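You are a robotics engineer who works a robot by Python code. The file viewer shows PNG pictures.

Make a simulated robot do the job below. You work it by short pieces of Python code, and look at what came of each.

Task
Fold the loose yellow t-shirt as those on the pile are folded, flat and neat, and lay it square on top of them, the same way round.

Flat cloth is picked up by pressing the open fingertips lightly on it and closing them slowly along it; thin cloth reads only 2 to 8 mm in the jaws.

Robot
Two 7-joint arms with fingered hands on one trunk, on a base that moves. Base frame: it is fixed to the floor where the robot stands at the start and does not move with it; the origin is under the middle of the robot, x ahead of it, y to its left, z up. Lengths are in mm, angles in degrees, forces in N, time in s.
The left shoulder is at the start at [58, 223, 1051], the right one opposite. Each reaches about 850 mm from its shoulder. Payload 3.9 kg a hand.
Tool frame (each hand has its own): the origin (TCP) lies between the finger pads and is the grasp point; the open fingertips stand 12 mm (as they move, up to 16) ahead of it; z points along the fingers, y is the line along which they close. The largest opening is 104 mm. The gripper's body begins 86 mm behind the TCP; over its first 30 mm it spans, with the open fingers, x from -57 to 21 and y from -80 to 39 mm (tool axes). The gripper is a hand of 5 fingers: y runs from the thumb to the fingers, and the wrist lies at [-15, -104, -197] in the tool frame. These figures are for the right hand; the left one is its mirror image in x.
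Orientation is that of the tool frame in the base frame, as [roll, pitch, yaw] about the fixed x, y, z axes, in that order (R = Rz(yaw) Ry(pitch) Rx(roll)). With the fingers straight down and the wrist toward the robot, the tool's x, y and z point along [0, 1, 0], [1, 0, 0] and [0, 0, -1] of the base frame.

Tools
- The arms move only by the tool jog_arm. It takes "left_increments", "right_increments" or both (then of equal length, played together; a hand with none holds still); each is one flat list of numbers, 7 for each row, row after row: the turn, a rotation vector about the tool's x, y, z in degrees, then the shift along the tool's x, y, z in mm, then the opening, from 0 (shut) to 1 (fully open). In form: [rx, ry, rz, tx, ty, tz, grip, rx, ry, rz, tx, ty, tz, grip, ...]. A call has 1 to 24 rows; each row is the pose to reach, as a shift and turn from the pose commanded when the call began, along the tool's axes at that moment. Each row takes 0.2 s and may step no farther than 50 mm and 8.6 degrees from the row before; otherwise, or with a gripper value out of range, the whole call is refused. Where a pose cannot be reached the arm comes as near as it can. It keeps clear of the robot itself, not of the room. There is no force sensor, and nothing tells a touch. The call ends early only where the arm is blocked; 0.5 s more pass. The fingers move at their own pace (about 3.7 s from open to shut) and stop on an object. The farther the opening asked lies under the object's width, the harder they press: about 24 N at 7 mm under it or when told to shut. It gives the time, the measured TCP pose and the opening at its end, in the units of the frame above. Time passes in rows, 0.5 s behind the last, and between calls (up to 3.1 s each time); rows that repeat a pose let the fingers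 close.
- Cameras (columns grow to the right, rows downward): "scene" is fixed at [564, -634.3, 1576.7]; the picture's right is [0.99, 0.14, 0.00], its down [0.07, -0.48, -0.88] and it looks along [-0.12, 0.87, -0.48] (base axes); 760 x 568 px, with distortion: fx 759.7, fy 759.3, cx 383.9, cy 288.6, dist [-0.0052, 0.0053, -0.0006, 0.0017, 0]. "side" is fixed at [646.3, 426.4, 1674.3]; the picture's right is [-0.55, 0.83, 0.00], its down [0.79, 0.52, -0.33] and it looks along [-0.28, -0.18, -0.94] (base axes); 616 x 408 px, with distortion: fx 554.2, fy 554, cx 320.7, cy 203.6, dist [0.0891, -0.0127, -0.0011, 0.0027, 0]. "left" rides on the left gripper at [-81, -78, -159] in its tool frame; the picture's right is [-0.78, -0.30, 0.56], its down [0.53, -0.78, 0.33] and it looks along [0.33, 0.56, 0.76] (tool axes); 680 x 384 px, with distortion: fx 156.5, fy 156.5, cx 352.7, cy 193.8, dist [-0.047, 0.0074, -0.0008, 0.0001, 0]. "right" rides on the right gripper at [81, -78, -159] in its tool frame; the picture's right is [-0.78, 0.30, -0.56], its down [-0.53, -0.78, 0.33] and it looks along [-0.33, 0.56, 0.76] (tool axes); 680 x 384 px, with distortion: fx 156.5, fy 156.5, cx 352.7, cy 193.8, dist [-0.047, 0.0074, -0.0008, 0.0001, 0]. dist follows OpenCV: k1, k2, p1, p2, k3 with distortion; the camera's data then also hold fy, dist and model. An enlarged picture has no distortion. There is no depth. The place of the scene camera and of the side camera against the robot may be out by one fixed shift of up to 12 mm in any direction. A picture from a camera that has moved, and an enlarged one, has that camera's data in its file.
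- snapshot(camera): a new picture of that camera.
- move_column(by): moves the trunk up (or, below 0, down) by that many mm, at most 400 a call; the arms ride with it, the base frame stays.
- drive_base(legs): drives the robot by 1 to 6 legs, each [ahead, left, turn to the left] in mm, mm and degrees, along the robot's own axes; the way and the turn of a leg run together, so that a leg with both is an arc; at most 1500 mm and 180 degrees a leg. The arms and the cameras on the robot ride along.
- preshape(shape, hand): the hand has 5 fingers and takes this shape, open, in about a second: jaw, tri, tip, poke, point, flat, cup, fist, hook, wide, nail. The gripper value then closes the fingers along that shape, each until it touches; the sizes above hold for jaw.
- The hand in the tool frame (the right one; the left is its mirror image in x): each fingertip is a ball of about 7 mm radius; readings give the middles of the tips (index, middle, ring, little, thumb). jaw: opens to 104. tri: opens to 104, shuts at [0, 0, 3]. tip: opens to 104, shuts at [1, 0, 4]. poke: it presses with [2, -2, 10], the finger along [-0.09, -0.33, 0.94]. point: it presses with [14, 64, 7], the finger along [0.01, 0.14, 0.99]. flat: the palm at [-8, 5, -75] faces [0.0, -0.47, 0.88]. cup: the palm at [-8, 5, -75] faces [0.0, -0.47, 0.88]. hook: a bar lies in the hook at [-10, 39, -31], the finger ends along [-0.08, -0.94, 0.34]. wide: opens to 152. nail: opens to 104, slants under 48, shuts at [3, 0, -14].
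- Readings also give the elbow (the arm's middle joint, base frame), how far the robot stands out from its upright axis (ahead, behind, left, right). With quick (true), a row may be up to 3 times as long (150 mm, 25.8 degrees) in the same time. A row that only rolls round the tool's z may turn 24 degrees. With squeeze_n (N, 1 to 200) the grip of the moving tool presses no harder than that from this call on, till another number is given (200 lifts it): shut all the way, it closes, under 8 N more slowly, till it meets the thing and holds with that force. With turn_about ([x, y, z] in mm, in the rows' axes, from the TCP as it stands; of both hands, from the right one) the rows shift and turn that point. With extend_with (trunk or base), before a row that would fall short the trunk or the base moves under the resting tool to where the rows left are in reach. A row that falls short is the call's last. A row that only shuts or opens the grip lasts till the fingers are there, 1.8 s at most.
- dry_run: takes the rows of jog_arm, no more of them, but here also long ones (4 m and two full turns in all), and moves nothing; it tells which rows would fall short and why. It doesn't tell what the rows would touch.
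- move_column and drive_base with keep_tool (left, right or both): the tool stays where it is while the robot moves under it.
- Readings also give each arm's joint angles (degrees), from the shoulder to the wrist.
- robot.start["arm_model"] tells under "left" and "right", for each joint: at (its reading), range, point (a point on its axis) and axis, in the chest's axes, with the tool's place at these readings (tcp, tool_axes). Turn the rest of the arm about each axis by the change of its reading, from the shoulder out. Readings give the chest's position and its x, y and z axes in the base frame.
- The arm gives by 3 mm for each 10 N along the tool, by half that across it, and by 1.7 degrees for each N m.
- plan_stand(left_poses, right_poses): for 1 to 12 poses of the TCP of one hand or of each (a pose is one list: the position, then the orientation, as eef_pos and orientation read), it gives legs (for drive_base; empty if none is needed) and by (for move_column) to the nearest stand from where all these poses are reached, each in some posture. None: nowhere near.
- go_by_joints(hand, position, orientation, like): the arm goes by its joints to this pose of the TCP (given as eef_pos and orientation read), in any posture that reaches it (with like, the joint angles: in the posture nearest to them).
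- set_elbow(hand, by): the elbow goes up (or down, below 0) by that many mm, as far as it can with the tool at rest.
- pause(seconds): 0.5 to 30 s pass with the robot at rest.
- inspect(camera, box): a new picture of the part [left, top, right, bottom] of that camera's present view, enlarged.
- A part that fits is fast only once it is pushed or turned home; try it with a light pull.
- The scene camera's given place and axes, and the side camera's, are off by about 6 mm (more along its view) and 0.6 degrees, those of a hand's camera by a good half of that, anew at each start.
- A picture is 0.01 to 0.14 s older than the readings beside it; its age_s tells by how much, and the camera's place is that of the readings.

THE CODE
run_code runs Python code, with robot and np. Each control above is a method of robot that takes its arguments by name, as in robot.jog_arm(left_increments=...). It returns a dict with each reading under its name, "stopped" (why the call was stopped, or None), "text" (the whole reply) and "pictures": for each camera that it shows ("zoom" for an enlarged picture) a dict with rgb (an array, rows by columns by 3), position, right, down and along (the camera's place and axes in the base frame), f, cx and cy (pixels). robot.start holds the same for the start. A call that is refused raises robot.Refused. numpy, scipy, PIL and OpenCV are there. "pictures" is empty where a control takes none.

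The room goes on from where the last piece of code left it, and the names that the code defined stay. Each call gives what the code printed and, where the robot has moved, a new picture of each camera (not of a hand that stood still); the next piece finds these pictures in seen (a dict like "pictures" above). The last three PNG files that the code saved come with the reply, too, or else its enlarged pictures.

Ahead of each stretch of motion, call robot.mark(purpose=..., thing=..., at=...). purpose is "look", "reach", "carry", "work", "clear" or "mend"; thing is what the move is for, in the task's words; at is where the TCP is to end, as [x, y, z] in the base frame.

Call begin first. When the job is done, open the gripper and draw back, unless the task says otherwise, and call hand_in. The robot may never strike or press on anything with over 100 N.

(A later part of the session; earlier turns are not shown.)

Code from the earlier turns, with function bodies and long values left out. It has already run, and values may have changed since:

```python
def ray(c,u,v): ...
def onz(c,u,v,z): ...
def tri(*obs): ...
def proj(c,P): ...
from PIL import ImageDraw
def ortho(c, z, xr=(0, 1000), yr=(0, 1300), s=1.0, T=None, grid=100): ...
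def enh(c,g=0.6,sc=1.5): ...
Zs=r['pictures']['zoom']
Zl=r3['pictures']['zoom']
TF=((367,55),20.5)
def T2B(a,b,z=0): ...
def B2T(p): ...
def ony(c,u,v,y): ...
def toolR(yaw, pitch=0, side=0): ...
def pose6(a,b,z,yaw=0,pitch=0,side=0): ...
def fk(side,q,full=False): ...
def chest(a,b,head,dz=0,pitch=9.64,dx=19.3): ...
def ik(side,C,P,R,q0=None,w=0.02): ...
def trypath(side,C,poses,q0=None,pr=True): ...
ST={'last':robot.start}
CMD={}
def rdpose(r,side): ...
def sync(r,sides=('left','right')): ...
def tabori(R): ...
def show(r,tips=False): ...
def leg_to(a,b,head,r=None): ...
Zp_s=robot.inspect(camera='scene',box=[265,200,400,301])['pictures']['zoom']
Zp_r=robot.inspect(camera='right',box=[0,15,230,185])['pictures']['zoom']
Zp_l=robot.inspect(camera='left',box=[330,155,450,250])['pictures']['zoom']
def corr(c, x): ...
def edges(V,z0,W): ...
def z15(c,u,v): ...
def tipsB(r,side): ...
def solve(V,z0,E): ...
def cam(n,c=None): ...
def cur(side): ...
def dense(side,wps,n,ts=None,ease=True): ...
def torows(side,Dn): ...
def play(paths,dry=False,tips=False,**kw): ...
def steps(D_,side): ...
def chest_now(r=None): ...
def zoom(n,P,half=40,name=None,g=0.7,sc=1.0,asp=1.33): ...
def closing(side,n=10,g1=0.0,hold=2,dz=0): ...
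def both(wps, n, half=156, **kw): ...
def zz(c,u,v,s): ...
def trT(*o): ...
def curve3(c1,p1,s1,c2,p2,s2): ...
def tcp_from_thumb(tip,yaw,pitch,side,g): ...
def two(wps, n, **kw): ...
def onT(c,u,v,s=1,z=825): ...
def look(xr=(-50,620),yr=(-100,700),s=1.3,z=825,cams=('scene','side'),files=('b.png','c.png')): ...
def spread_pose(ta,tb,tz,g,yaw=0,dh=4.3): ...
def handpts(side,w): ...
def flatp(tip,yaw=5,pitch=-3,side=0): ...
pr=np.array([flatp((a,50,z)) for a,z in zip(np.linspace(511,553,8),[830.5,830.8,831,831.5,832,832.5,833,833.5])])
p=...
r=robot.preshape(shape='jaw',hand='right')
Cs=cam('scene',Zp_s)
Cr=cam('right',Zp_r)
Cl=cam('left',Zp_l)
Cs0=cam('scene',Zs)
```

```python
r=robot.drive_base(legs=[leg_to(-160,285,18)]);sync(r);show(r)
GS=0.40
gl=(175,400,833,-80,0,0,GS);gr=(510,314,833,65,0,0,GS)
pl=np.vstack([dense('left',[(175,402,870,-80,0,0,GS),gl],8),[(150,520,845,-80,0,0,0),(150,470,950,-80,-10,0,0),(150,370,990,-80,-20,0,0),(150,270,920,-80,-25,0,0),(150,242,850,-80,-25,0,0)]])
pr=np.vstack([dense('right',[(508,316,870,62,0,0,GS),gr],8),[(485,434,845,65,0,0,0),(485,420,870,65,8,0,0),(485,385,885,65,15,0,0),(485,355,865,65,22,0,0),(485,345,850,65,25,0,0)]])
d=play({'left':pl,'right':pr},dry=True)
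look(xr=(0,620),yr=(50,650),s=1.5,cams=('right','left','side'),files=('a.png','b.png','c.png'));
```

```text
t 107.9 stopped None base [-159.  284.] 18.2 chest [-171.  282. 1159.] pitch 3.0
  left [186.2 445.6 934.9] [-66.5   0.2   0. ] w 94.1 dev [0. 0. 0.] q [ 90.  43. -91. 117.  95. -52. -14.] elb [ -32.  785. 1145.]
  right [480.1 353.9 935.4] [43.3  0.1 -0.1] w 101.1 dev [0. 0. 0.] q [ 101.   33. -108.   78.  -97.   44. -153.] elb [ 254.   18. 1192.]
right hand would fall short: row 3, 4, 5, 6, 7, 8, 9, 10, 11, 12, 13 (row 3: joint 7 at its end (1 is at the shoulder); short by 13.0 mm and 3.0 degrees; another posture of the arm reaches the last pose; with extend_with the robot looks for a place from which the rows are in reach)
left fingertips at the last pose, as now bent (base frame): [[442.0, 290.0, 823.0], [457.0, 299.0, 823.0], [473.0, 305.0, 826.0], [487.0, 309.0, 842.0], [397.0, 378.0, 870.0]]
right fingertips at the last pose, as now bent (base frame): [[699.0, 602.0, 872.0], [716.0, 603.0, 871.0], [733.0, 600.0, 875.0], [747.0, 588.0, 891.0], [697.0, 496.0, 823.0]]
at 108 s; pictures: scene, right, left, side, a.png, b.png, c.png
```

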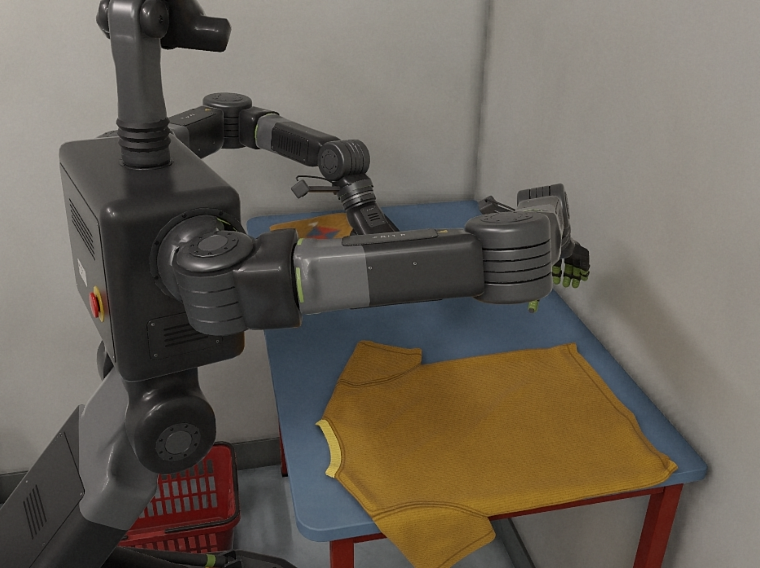

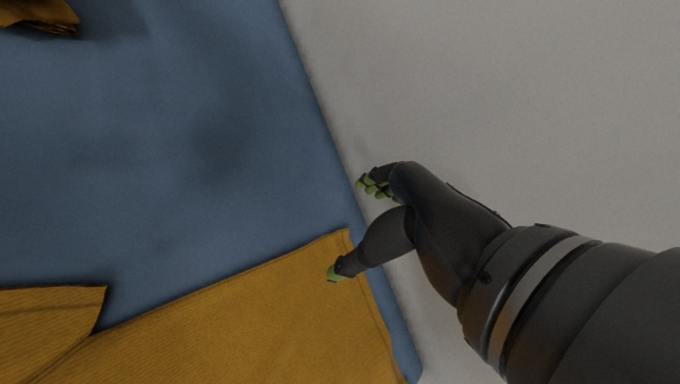

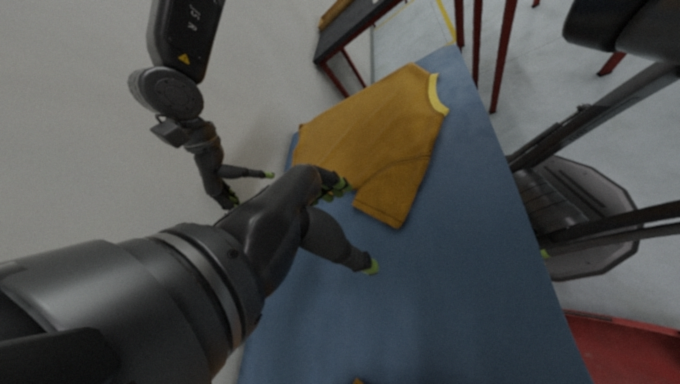

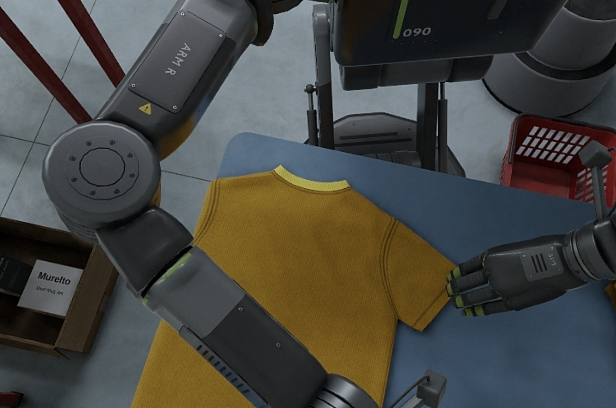

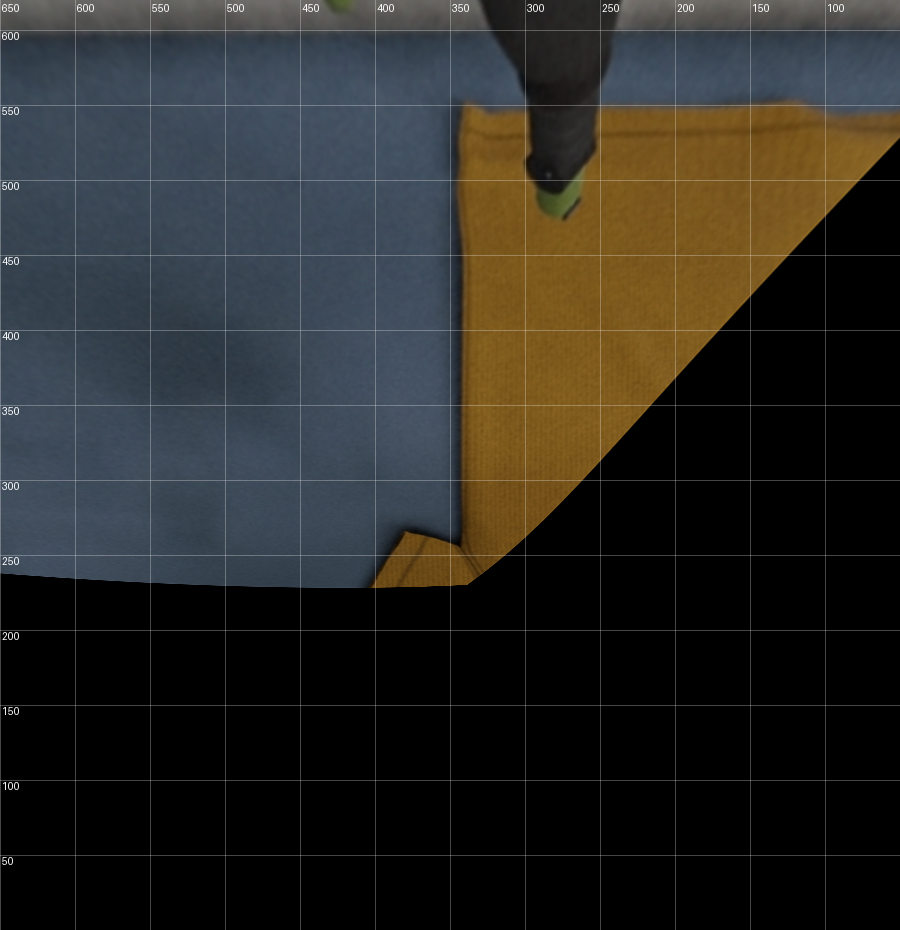

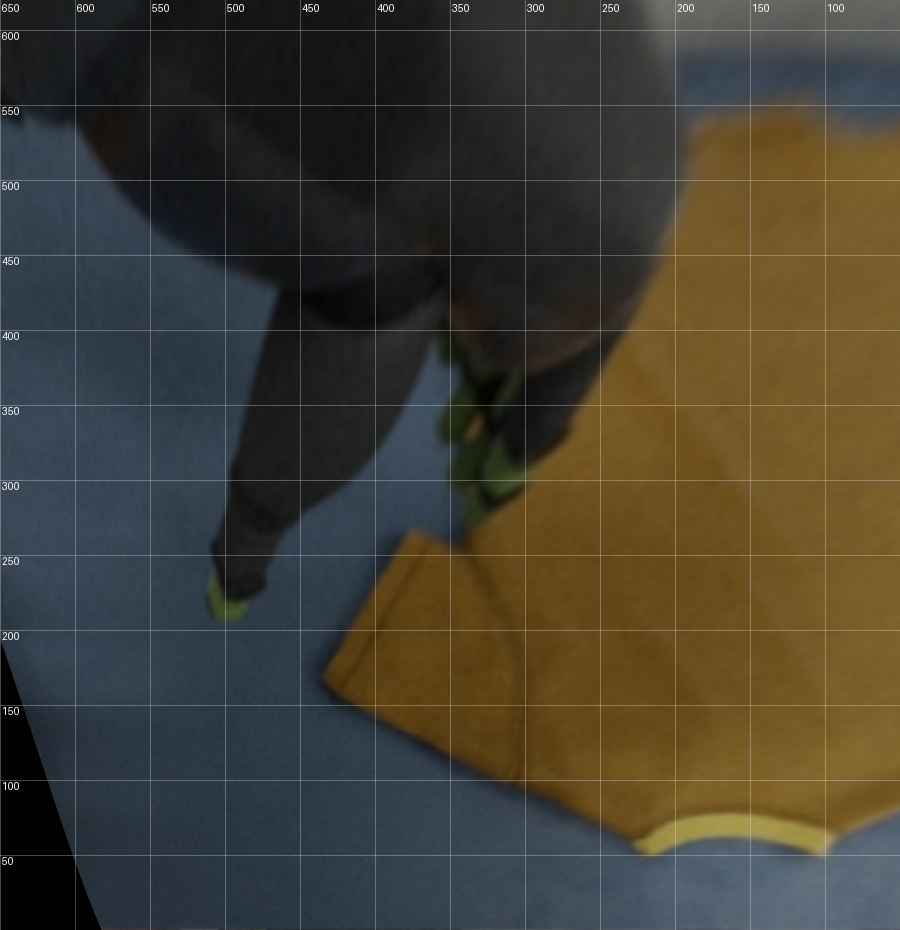

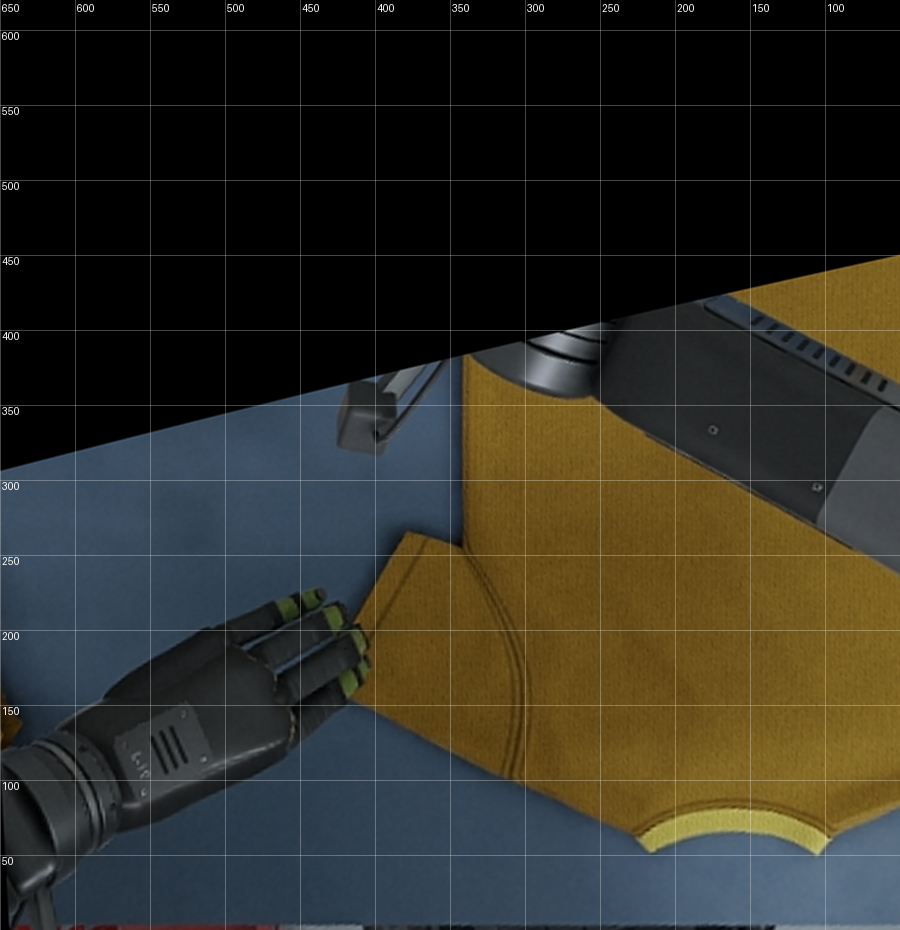

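```python
C=chest_now();qR=np.array(ST['last']['right_joint angles'])
qf=qR.copy();qf[4]+=180;qf[5]*=-1;qf[6]+=180
print('left flap');q=trypath('right',C,[(510,314,833,65,0,0),(485,434,845,65,0,0),(485,345,850,65,25,0)],qf)
print('right flap');q=trypath('right',chest(-160,230,-18,103,3,-12),[(150,40,833,80,0,0),(150,200,990,80,-20,0),(150,330,850,80,-25,0)],q)
trypath('left',chest(-160,230,-18,103,3,-12),[(490,135,833,-65,0,0),(490,225,850,-65,25,0)],ST['last']['left_joint angles'])
print('carry');q=trypath('right',chest(-200,300,60,103,3,-12),[(280,285,835,180,0,0),(250,400,1100,150,0,0),(180,660,1130,110,0,0),(135,870,900,103,0,0)],q)
for start,end in [((400,300,1010,43,0,0),(440,300,960,65,0,0))]:
    qa=ik('right',C,T2B(*start[:3]),toolR(*start[3:]),qR)[0];qb=ik('right',C,T2B(*end[:3]),toolR(*end[3:]),qf)[0];print(qa.round(),qb.round())
    for t in np.linspace(0,1,9):
        P,R,pts=fk('right',qa*(1-t)+qb*t,True);print('   ',B2T(C[1]@P+C[0]).round(),tabori(C[1]@R).round(),B2T(C[1]@pts[3]+C[0]).round())
```

```text
left flap
right (510, 314, 833, 65, 0, 0) err 0 0 [ 81.  32. -92.  57. 104. -44. -30.] elb [ 253.   22. 1096.] wr [ 479.  213. 1030.]
right (485, 434, 845, 65, 0, 0) err 0 0 [ 84.  16. -95.  50.  99. -43. -18.] elb [ 259.  110. 1104.] wr [ 455.  333. 1042.]
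right (485, 345, 850, 65, 25, 0) err 0 0 [ 66.  42. -77.  75. 108. -22. -40.] elb [ 220.  -40. 1045.] wr [423. 177. 985.]
right flap
right (150, 40, 833, 80, 0, 0) err 0 0 [ 75.  48. -92. 113.  96. -51. -41.] elb [ -62. -279. 1082.] wr [ 147.  -66. 1030.]
right (150, 200, 990, 80, -20, 0) err 0 0 [103.  10. -90. 109. 100. -72.   0.] elb [  90. -128. 1214.] wr [ 159.  167. 1211.]
right (150, 330, 850, 80, -25, 0) err 0 0 [  91.  -17. -104.   86.   87.  -65.    7.] elb [ 123.   24. 1141.] wr [ 163.  316. 1073.]
left (490, 135, 833, -65, 0, 0) err 0 0 [ 80.  24. -90.  56.  97. -43. -21.] elb [ 254.  451. 1091.] wr [ 459.  236. 1030.]
left (490, 225, 850, -65, 25, 0) err 0 0 [ 60.  46. -67.  75. 113. -29. -50.] elb [ 198.  583. 1035.] wr [428. 393. 985.]
carry
right (280, 285, 835, 180, 0, 0) err 0 0 [  89.   95. -109.  107.  119.  -81. -116.] elb [ 288.   39. 1151.] wr [ 384.  300. 1032.]
right (250, 400, 1100, 150, 0, 0) err 0 0 [116.  85. -88. 110. 133. -94. -56.] elb [ 311.   86. 1176.] wr [ 348.  361. 1297.]
right (180, 660, 1130, 110, 0, 0) err 0 0 [118.  47. -94.  96. 108. -66.   0.] elb [ 313.  285. 1255.] wr [ 230.  567. 1327.]
right (135, 870, 900, 103, 0, 0) err 0 0 [  91.   10. -101.   50.   99.  -44.   -5.] elb [ 204.  474. 1145.] wr [ 173.  772. 1097.]
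[ 112.   47. -107.  103.  -99.   53. -143.] [ 99.  45. -99.  86. 100. -49.  -8.]
    [ 400.  300. 1010.] [43. -0.  0.] [ 222.  -63. 1230.]
    [ 348.  373. 1042.] [30. -9. 38.] [ 225.  -61. 1224.]
    [ 344.  422. 1114.] [ 23. -28.  74.] [ 227.  -59. 1218.]
    [ 395.  434. 1179.] [ 34. -51. 119.] [ 229.  -57. 1212.]
    [ 474.  410. 1201.] [  77.  -57. -168.] [ 231.  -56. 1206.]
    [ 542.  365. 1163.] [ 102.  -38. -112.] [ 233.  -54. 1200.]
    [ 561.  323. 1085.] [100. -14. -75.] [ 234.  -52. 1193.]
    [ 522.  299. 1004.] [ 84.   2. -38.] [ 236.  -51. 1187.]
    [440. 300. 960.] [65. -0. -0.] [ 237.  -49. 1180.]
at 108 s; pictures: none, as the robot has not moved
```

```python
for start,end in [((340,190,1010,45,15,0),(370,200,980,60,12,0)),((330,220,1010,45,20,0),(360,220,990,60,18,0))]:
    qa=ik('right',C,T2B(*start[:3]),toolR(*start[3:]),qR)[0];qb=ik('right',C,T2B(*end[:3]),toolR(*end[3:]),qf)[0];print(qa.round(),qb.round())
    for t in np.linspace(0,1,9):
        P,R,pts=fk('right',qa*(1-t)+qb*t,True);w=np.r_[B2T(C[1]@P+C[0]),tabori(C[1]@R),1.0];H=np.array(list(handpts('right',w).values()))
        print('   ',w[:3].round(),'min',H.min(0),'max',H.max(0))
```

```text
[ 108.   80. -103.  129. -112.   43. -147.] [ 104.   74. -104.  114.   93.  -37.   -2.]
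    [ 340.  190. 1010.] min [200.  72. 992.] max [ 416.  236. 1173.]
    [ 290.  250. 1041.] min [ 229.   72. 1027.] max [ 381.  283. 1207.]
    [ 281.  285. 1106.] min [ 227.   72. 1046.] max [ 354.  309. 1240.]
    [ 319.  289. 1166.] min [ 270.   71. 1074.] max [ 360.  314. 1220.]
    [ 385.  266. 1188.] min [ 279.   71. 1111.] max [ 402.  309. 1238.]
    [ 443.  230. 1157.] min [ 287.   66. 1088.] max [ 455.  293. 1193.]
    [ 464.  201. 1091.] min [ 295.   70. 1053.] max [ 478.  273. 1157.]
    [ 436.  190. 1021.] min [ 262.   70. 1007.] max [ 464.  260. 1154.]
    [370. 200. 980.] min [245.  69. 965.] max [ 443.  256. 1151.]
[ 104.   78. -101.  133. -126.   41. -133.] [ 104.   75. -105.  119.   88.  -30.    3.]
    [ 330.  220. 1010.] min [182.  93. 987.] max [ 403.  265. 1160.]
    [ 273.  267. 1027.] min [ 209.   91. 1014.] max [ 364.  300. 1193.]
    [ 255.  299. 1082.] min [ 201.   89. 1022.] max [ 327.  324. 1223.]
    [ 283.  307. 1140.] min [ 249.   87. 1048.] max [ 335.  332. 1202.]
    [ 343.  291. 1167.] min [ 259.   85. 1091.] max [ 364.  331. 1219.]
    [ 401.  261. 1147.] min [ 268.   82. 1077.] max [ 420.  318. 1182.]
    [ 429.  232. 1092.] min [ 276.   80. 1046.] max [ 450.  302. 1149.]
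    [ 413.  217. 1029.] min [ 243.   77. 1011.] max [ 437.  284. 1147.]
    [360. 220. 990.] min [228.  74. 969.] max [ 430.  273. 1145.]
at 108 s; pictures: none, as the robot has not moved
```

```python
robot.mark(purpose='reach',thing='left sleeve and left hem corner of the t-shirt',at=[float(v) for v in T2B(510,314,833)])
r=play({'right':dense('right',[(340,190,1010,45,15,0,0.6)],8)})
qb=ik('right',C,T2B(370,200,980),toolR(60,12,0),qf)[0]
p6=pose6(370,200,980,60,12,0)
r=robot.go_by_joints(hand='right',position=[float(v) for v in p6[:3]],orientation=[float(v) for v in p6[3:]],like=[float(v) for v in qb])
CMD['right'][:2]=[T2B(370,200,980),toolR(60,12,0)];show(r)
pl=dense('left',[(176,405,885,-79,0,0,GS),(175,401,850,-80,0,0,GS)],12)
pr=dense('right',[(480,292,900,64,3,0,GS),(510,312,850,65,0,0,GS)],12)
d=play({'left':np.vstack([pl,[gl,(150,520,845,-80,0,0,0),(150,470,950,-80,-10,0,0),(150,370,990,-80,-20,0,0),(150,270,920,-80,-25,0,0),(150,242,850,-80,-25,0,0)]]),
        'right':np.vstack([pr,[gr,(485,434,845,65,0,0,0),(485,420,870,65,8,0,0),(485,385,885,65,15,0,0),(485,355,865,65,22,0,0),(485,345,850,65,25,0,0)]])},dry=True)
if 'every row is in reach' in d['text']:
    r=play({'left':pl,'right':pr},tips=True)
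    def overlay(im,pts,xr,yr,s):
        d=ImageDraw.Draw(im)
        for a,b in pts:
            u,v=(yr[1]-b)*s,(xr[1]-a)*s;d.ellipse([u-7*s,v-7*s,u+7*s,v+7*s],outline=(255,0,0))
        return im
    def tipview(side,n=None,name='a.png',half=90,z=826,s=4):
        P=B2T(CMD[side][0]);xr=(int(P[0]-half),int(P[0]+half));yr=(int(P[1]-half),int(P[1]+half));n=n or side
        c=zoom(n,T2B(P[0],P[1],z),90 if n in('left','right') else 70)
        t=tipsB(ST['last'],side);overlay(ortho(c,z,xr=xr,yr=yr,s=s,T=TF,grid=50),[B2T(x)[:2] for x in t[[0,1,2,4]]],xr,yr,s).save(name)
    tipview('left',name='a.png');tipview('right',name='b.png');zoom('scene',T2B(175,400,835),45,'c.png')
```

```text
t 110.0 stopped None base [-159.  284.] 18.2 chest [-172.  281. 1159.] pitch 3.0
  left [186.2 444.9 935. ] [-66.4   0.1  -0. ] w 94.1 dev [ 0.2 -0.7  0.1] q [ 90.  43. -91. 117.  95. -52. -14.] elb [ -31.  785. 1144.]
  right [ 339.   189.2 1010. ] [45.  15.1 -0.2] w 59.6 dev [-0.6 -1.1  0. ] q [ 111.   80. -106.  129. -113.   43. -146.] elb [ 104. -198. 1175.]
t 115.2 stopped None base [-159.  284.] 18.2 chest [-172.  281. 1159.] pitch 3.0
  left [186.5 445.  935. ] [-66.5   0.1   0. ] w 94.1 dev [ 0.5 -0.5  0.1] q [ 90.  43. -91. 117.  95. -52. -14.] elb [ -31.  785. 1145.]
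  right [369.6 199.  979.9] [59.9 12.  -0.1] w 62.4 dev [-0.  -1.1 -0.1] q [100.  74. -99. 114.  93. -38.  -2.] elb [ 134. -178. 1168.]
every row is in reach
left fingertips at the last pose, as now bent (base frame): [[442.0, 290.0, 823.0], [457.0, 299.0, 823.0], [473.0, 305.0, 826.0], [487.0, 309.0, 842.0], [397.0, 378.0, 870.0]]
right fingertips at the last pose, as now bent (base frame): [[697.0, 584.0, 862.0], [714.0, 583.0, 862.0], [730.0, 581.0, 866.0], [746.0, 577.0, 878.0], [698.0, 514.0, 831.0]]
t 117.9 stopped None base [-159.  284.] 18.2 chest [-171.  282. 1160.] pitch 3.0
  left [176.1 400.8 850. ] [-79.9  -0.1   0.1] w 41.4 dev [1.1 0.2 0. ] q [ 80.  35. -95. 111.  92. -48. -28.] elb [1.000e+00 7.530e+02 1.094e+03]
    tips [[-6.6, 28.0, 4.5], [11.5, 27.3, 2.8], [27.6, 28.1, 0.1], [43.2, 30.7, -12.5], [-0.3, -29.7, 2.7]]
  right [510.2 312.  849.3] [64.8 -0.   0.3] w 42.3 dev [ 0.2  0.1 -0.7] q [ 84.  33. -95.  59. 107. -44. -29.] elb [ 253.   17. 1113.]
    tips [[6.6, 27.9, 3.2], [-11.8, 28.2, 4.5], [-26.8, 28.0, 0.4], [-42.7, 31.0, -11.5], [-0.2, -28.7, 2.5]]
at 118 s; pictures: scene, right, left, side, a.png, b.png, c.png
```

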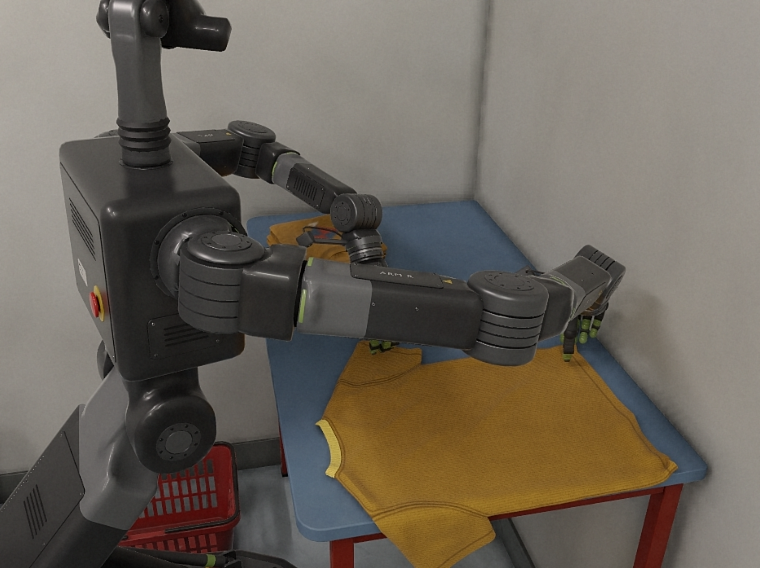

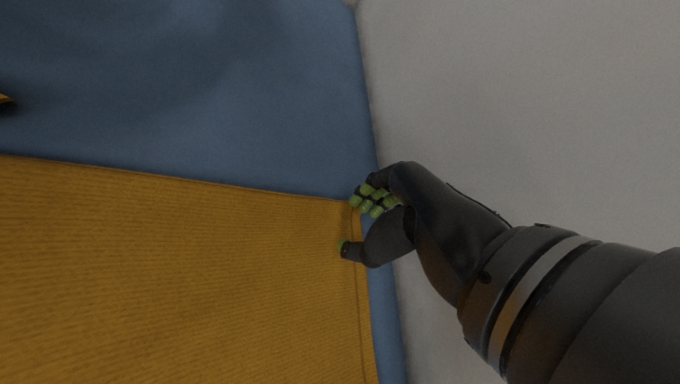

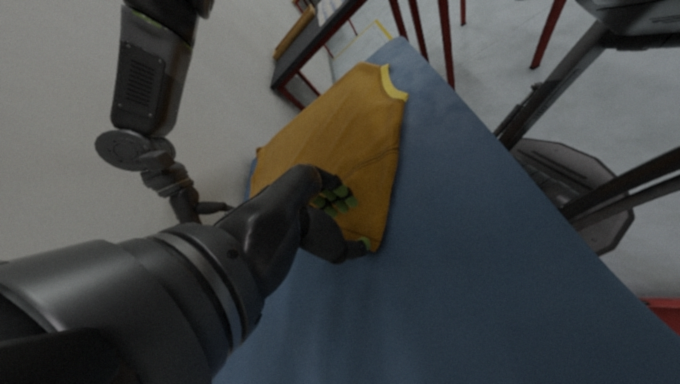

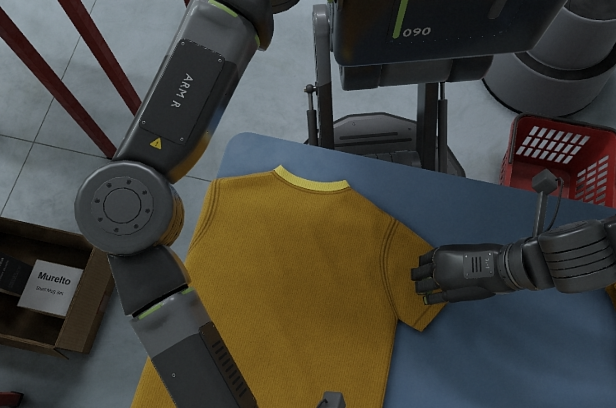

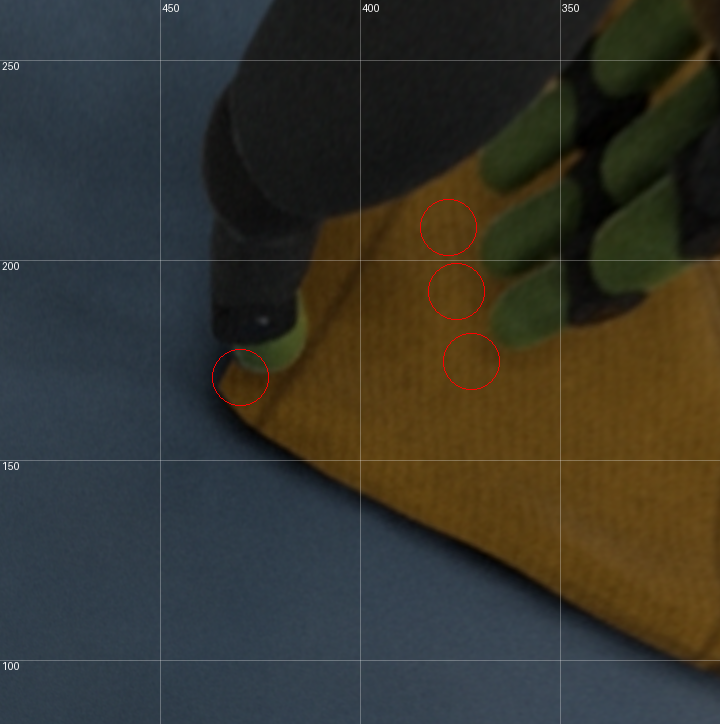

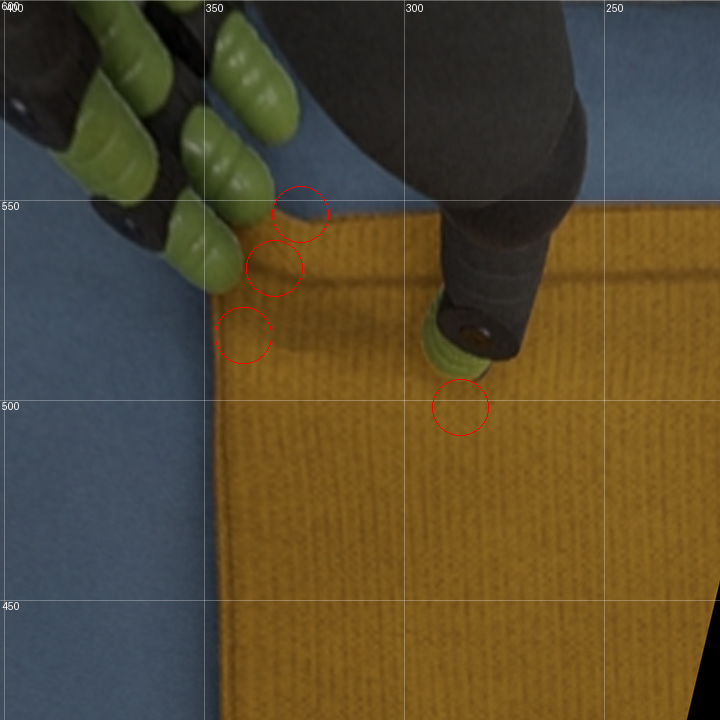

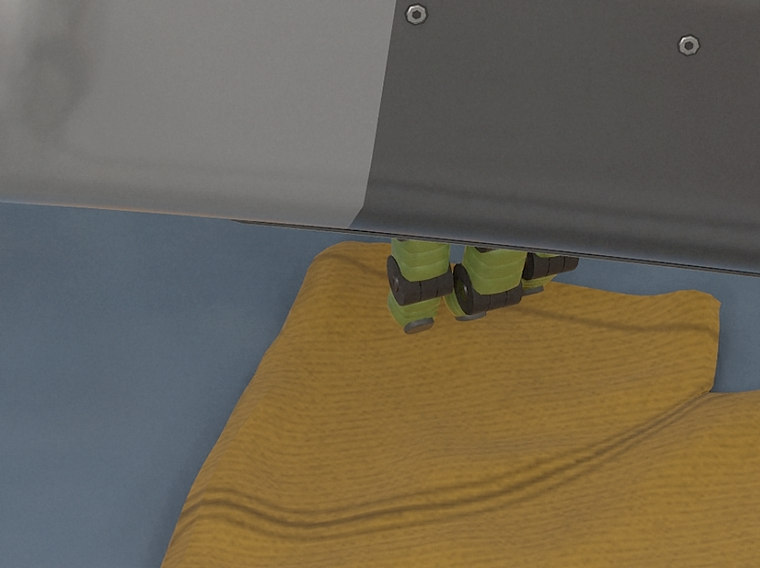

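```python
r=play({'left':dense('left',[(174,399,832,-80,0,0,GS)],4),'right':dense('right',[(510,314,832,65,0,0,GS)],4)})
r=play({'left':closing('left',9),'right':closing('right',9)},tips=True,squeeze_n=12)
zoom('left',CMD['left'][0],45,'a.png');zoom('right',CMD['right'][0],45,'b.png');zoom('scene',CMD['right'][0],35,'c.png');
```

```text
t 119.2 stopped None base [-159.  284.] 18.2 chest [-172.  282. 1159.] pitch 3.0
  left [174.6 398.4 834.1] [-79.9  -0.    0.2] w 42.0 dev [ 0.8 -0.4  2.1] q [ 79.  34. -97. 110.  90. -46. -28.] elb [   2.  751. 1088.]
  right [510.  313.8 833.4] [64.7  0.2  0.2] w 42.6 dev [ 0.1 -0.2  1.4] q [ 82.  32. -94.  57. 106. -43. -31.] elb [ 253.   22. 1103.]
t 122.2 stopped None base [-159.  284.] 18.2 chest [-171.  282. 1159.] pitch 3.0
  left [174.4 398.1 833.7] [-79.9   0.1   0.1] w 8.1 dev [ 0.7 -0.7  1.7] q [ 79.  34. -97. 110.  90. -46. -28.] elb [   2.  751. 1088.]
    tips [[-6.2, 10.1, 4.2], [10.9, 8.7, 2.2], [27.4, 6.5, 0.0], [43.3, 9.4, -11.5], [-1.4, -5.4, -0.6]]
  right [509.8 313.9 832.7] [64.8  0.1  0.2] w 8.4 dev [-0.1 -0.1  0.7] q [ 82.  32. -94.  57. 106. -43. -31.] elb [ 253.   23. 1103.]
    tips [[5.5, 9.8, 2.8], [-10.8, 8.8, 2.7], [-26.9, 6.2, 0.2], [-43.0, 7.7, -12.0], [1.2, -3.5, 0.1]]
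at 122 s; pictures: scene, right, left, side, a.png, b.png, c.png
```

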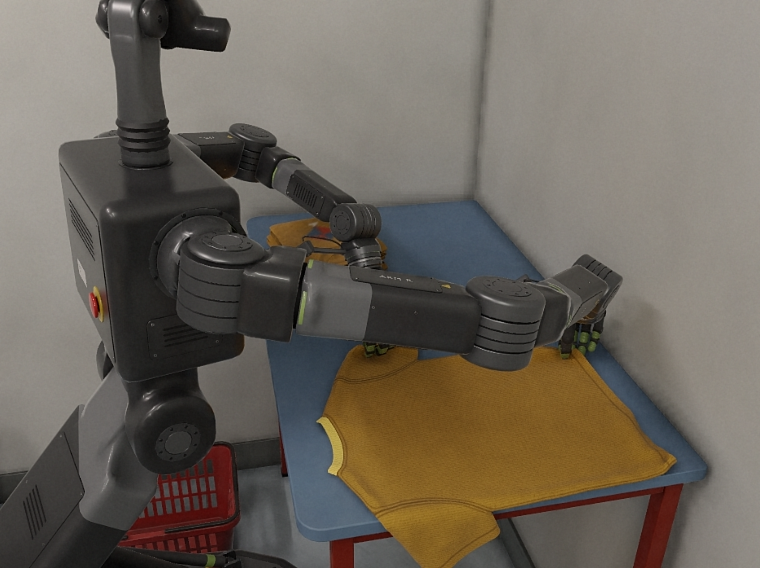

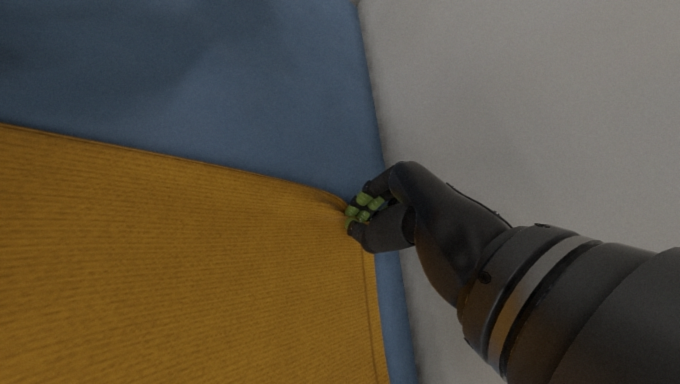

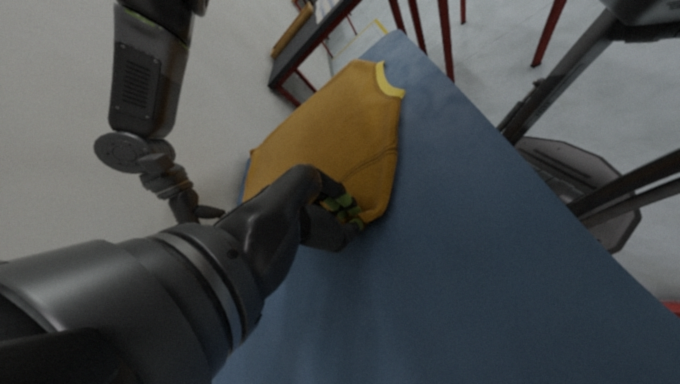

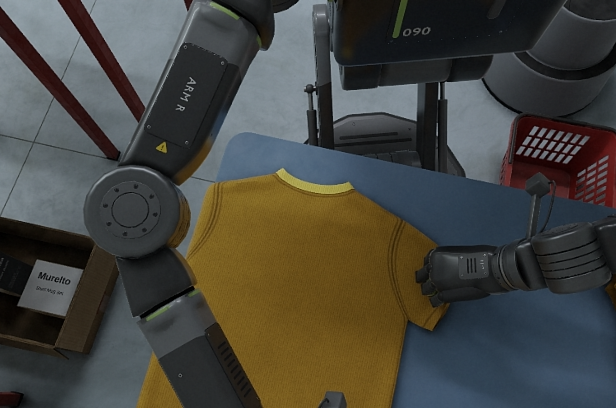

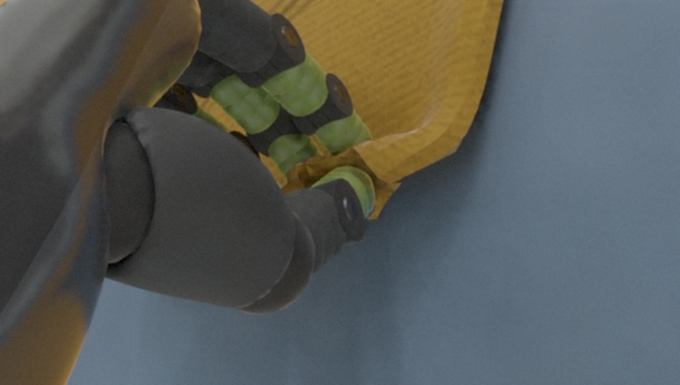

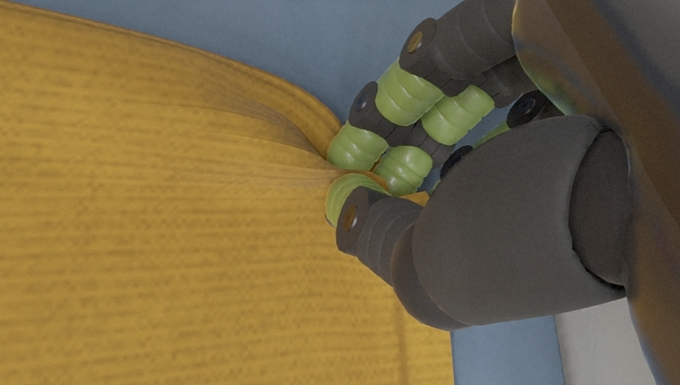

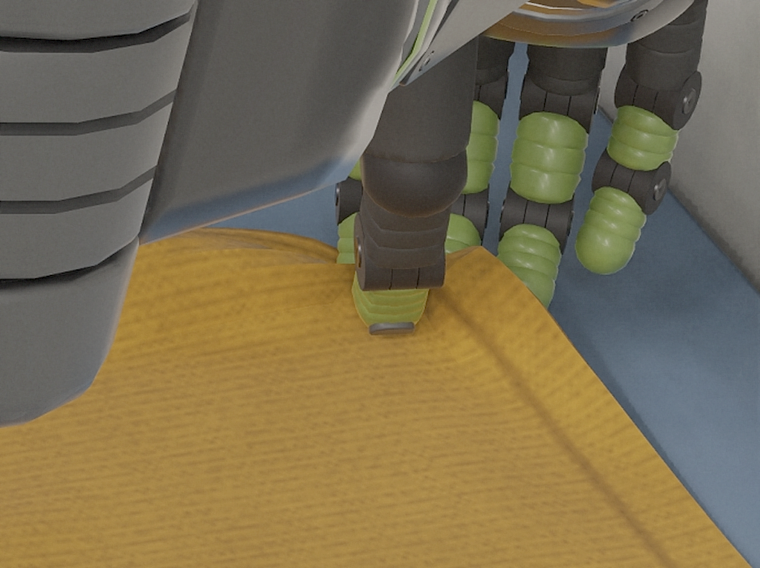

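```python
robot.mark(purpose='work',thing='t-shirt: draw it fully onto the table',at=[float(v) for v in T2B(150,516,843)])
p={'left':dense('left',[(173,405,841,-80,0,0,0),(150,516,843,-80,0,0,0)],13,ts=[2,13]),'right':dense('right',[(509,320,841,65,0,0,0),(486,429,843,65,0,0,0)],13,ts=[2,13])}
r=play(p,tips=True)
look(xr=(-20,600),yr=(-50,650),s=1.5,cams=('right','scene','side'),files=('a.png','b.png','c.png'));
```

```text
t 125.9 stopped None base [-159.  284.] 18.2 chest [-171.  283. 1160.] pitch 3.0
  left [150.2 515.6 843.1] [-79.9  -0.    0.1] w 7.6 dev [ 0.3 -0.4  0.1] q [ 78.  53. -93. 112. 103. -52. -49.] elb [ -86.  806. 1102.]
    tips [[-6.2, 10.1, 4.2], [10.9, 8.7, 2.2], [27.7, 5.9, 1.0], [42.8, 6.7, -12.2], [-0.3, -4.6, 0.9]]
  right [485.9 428.9 842.9] [64.8 -0.   0.2] w 8.4 dev [-0.1 -0.1 -0.1] q [ 85.  17. -99.  51. 103. -40. -19.] elb [ 258.  105. 1113.]
    tips [[5.5, 9.8, 2.8], [-11.2, 9.4, 1.6], [-26.9, 6.2, 0.2], [-43.0, 7.7, -12.0], [1.2, -3.5, 0.1]]
at 126 s; pictures: scene, right, left, side, a.png, b.png, c.png
```

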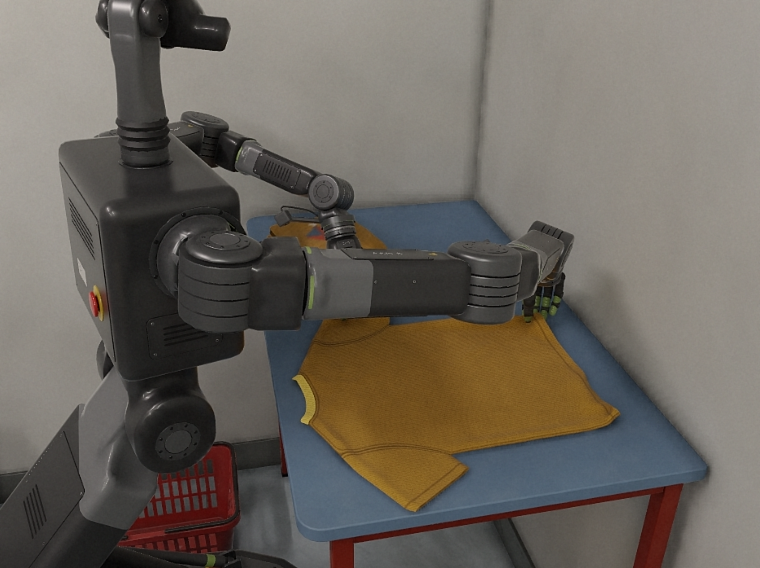

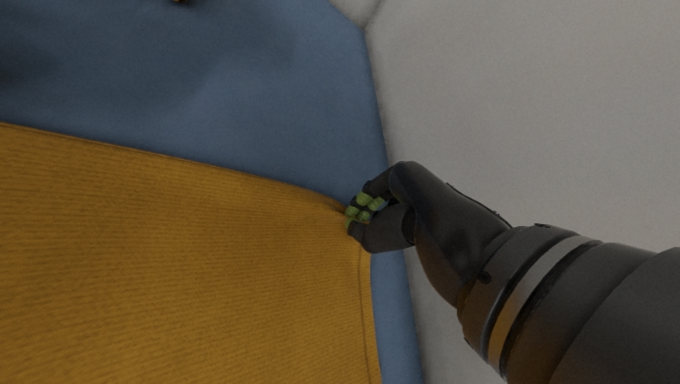

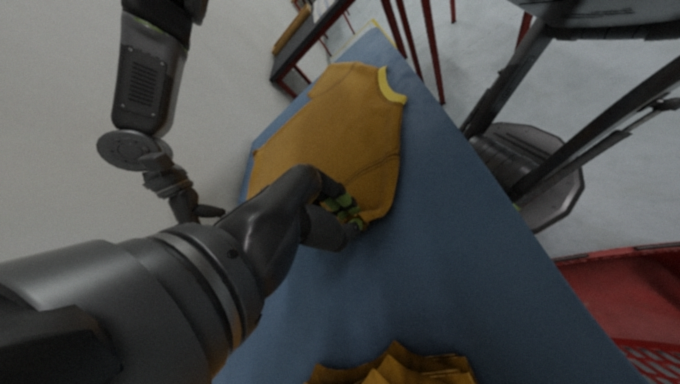

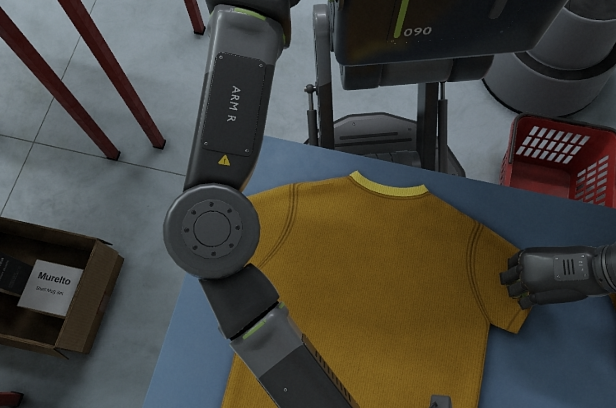

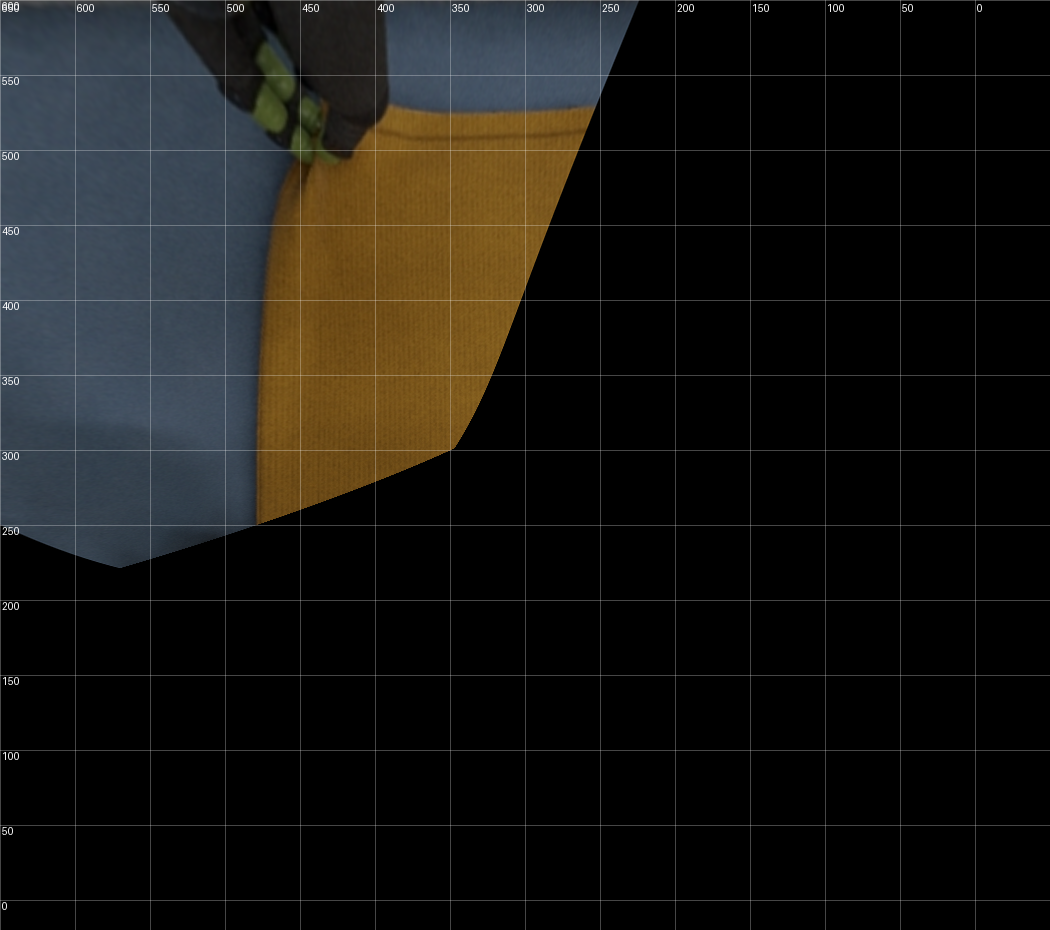

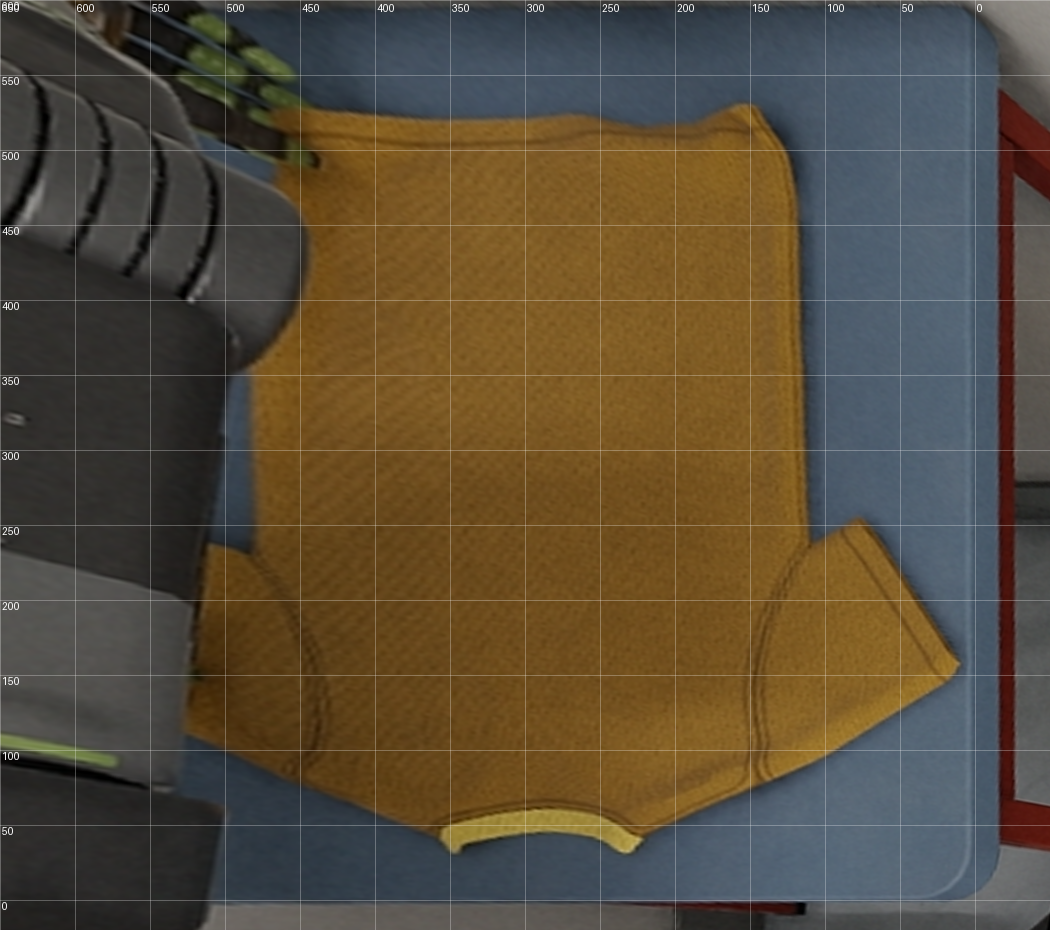

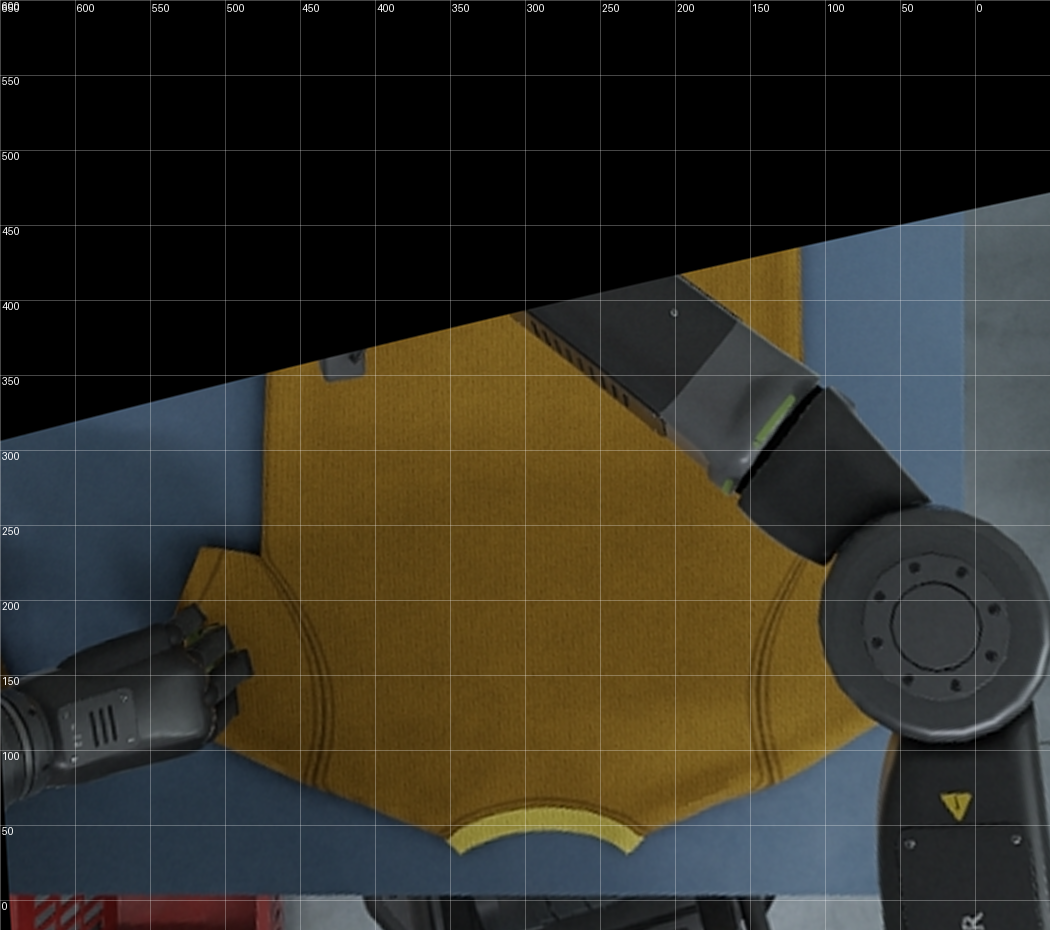

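```python
def arc(b0,b1,z0,z1,h,u):
    m=(b0+b1)/2;rr=(b0-b1)/2;th=np.pi*u
    return m+rr*np.cos(th),z0+(z1-z0)*u+h*np.sin(th)
n=20;u=np.arange(1,n+1)/n;u=0.6*u+0.4*(0.5-0.5*np.cos(np.pi*u))
pl=np.array([(150+3*t,*arc(516,268,843,852,108,t),-80-8*t,-15*t,0,0) for t in u])
pr=np.array([(486+1*t,*arc(429,362,843,850,27,t),65+10*t,15*t,0,0) for t in u])
d=play({'left':pl,'right':pr},dry=True)
if 'every row is in reach' in d['text']:
    robot.mark(purpose='work',thing='t-shirt: fold its left side over the back',at=[float(v) for v in T2B(*pl[-1][:3])])
    r=play({'left':pl,'right':pr},tips=True)
    look(xr=(-20,600),yr=(50,550),s=1.6,z=830,cams=('right','scene','side'),files=('a.png','b.png','c.png'));
```

```text
every row is in reach
left fingertips at the last pose, as now bent (base frame): [[415.0, 349.0, 845.0], [430.0, 356.0, 847.0], [444.0, 365.0, 849.0], [460.0, 367.0, 862.0], [414.0, 364.0, 852.0]]
right fingertips at the last pose, as now bent (base frame): [[690.0, 575.0, 850.0], [706.0, 575.0, 850.0], [723.0, 573.0, 851.0], [739.0, 573.0, 864.0], [696.0, 562.0, 849.0]]
t 130.9 stopped None base [-159.  284.] 18.2 chest [-171.  281. 1159.] pitch 3.1
  left [153.8 267.6 851.7] [-87.8 -15.1   0.1] w 7.3 dev [ 0.8 -0.1 -0.3] q [  90.    4. -102.  103.   86.  -57.   -6.] elb [ 106.  609. 1133.]
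    tips [[-6.2, 10.1, 4.2], [11.7, 7.6, 3.4], [27.7, 5.9, 1.0], [42.8, 6.7, -12.2], [-0.3, -4.6, 0.9]]
  right [486.9 362.3 850.2] [74.8 15.   0.1] w 8.1 dev [-0.2  0.3  0.2] q [ 75.  34. -84.  63. 116. -37. -49.] elb [ 243.    8. 1074.]
    tips [[5.5, 9.8, 2.8], [-11.2, 9.4, 1.6], [-26.9, 6.2, 0.2], [-43.0, 7.7, -12.0], [-0.8, -3.7, 0.2]]
at 131 s; pictures: scene, right, left, side, a.png, b.png, c.png
```

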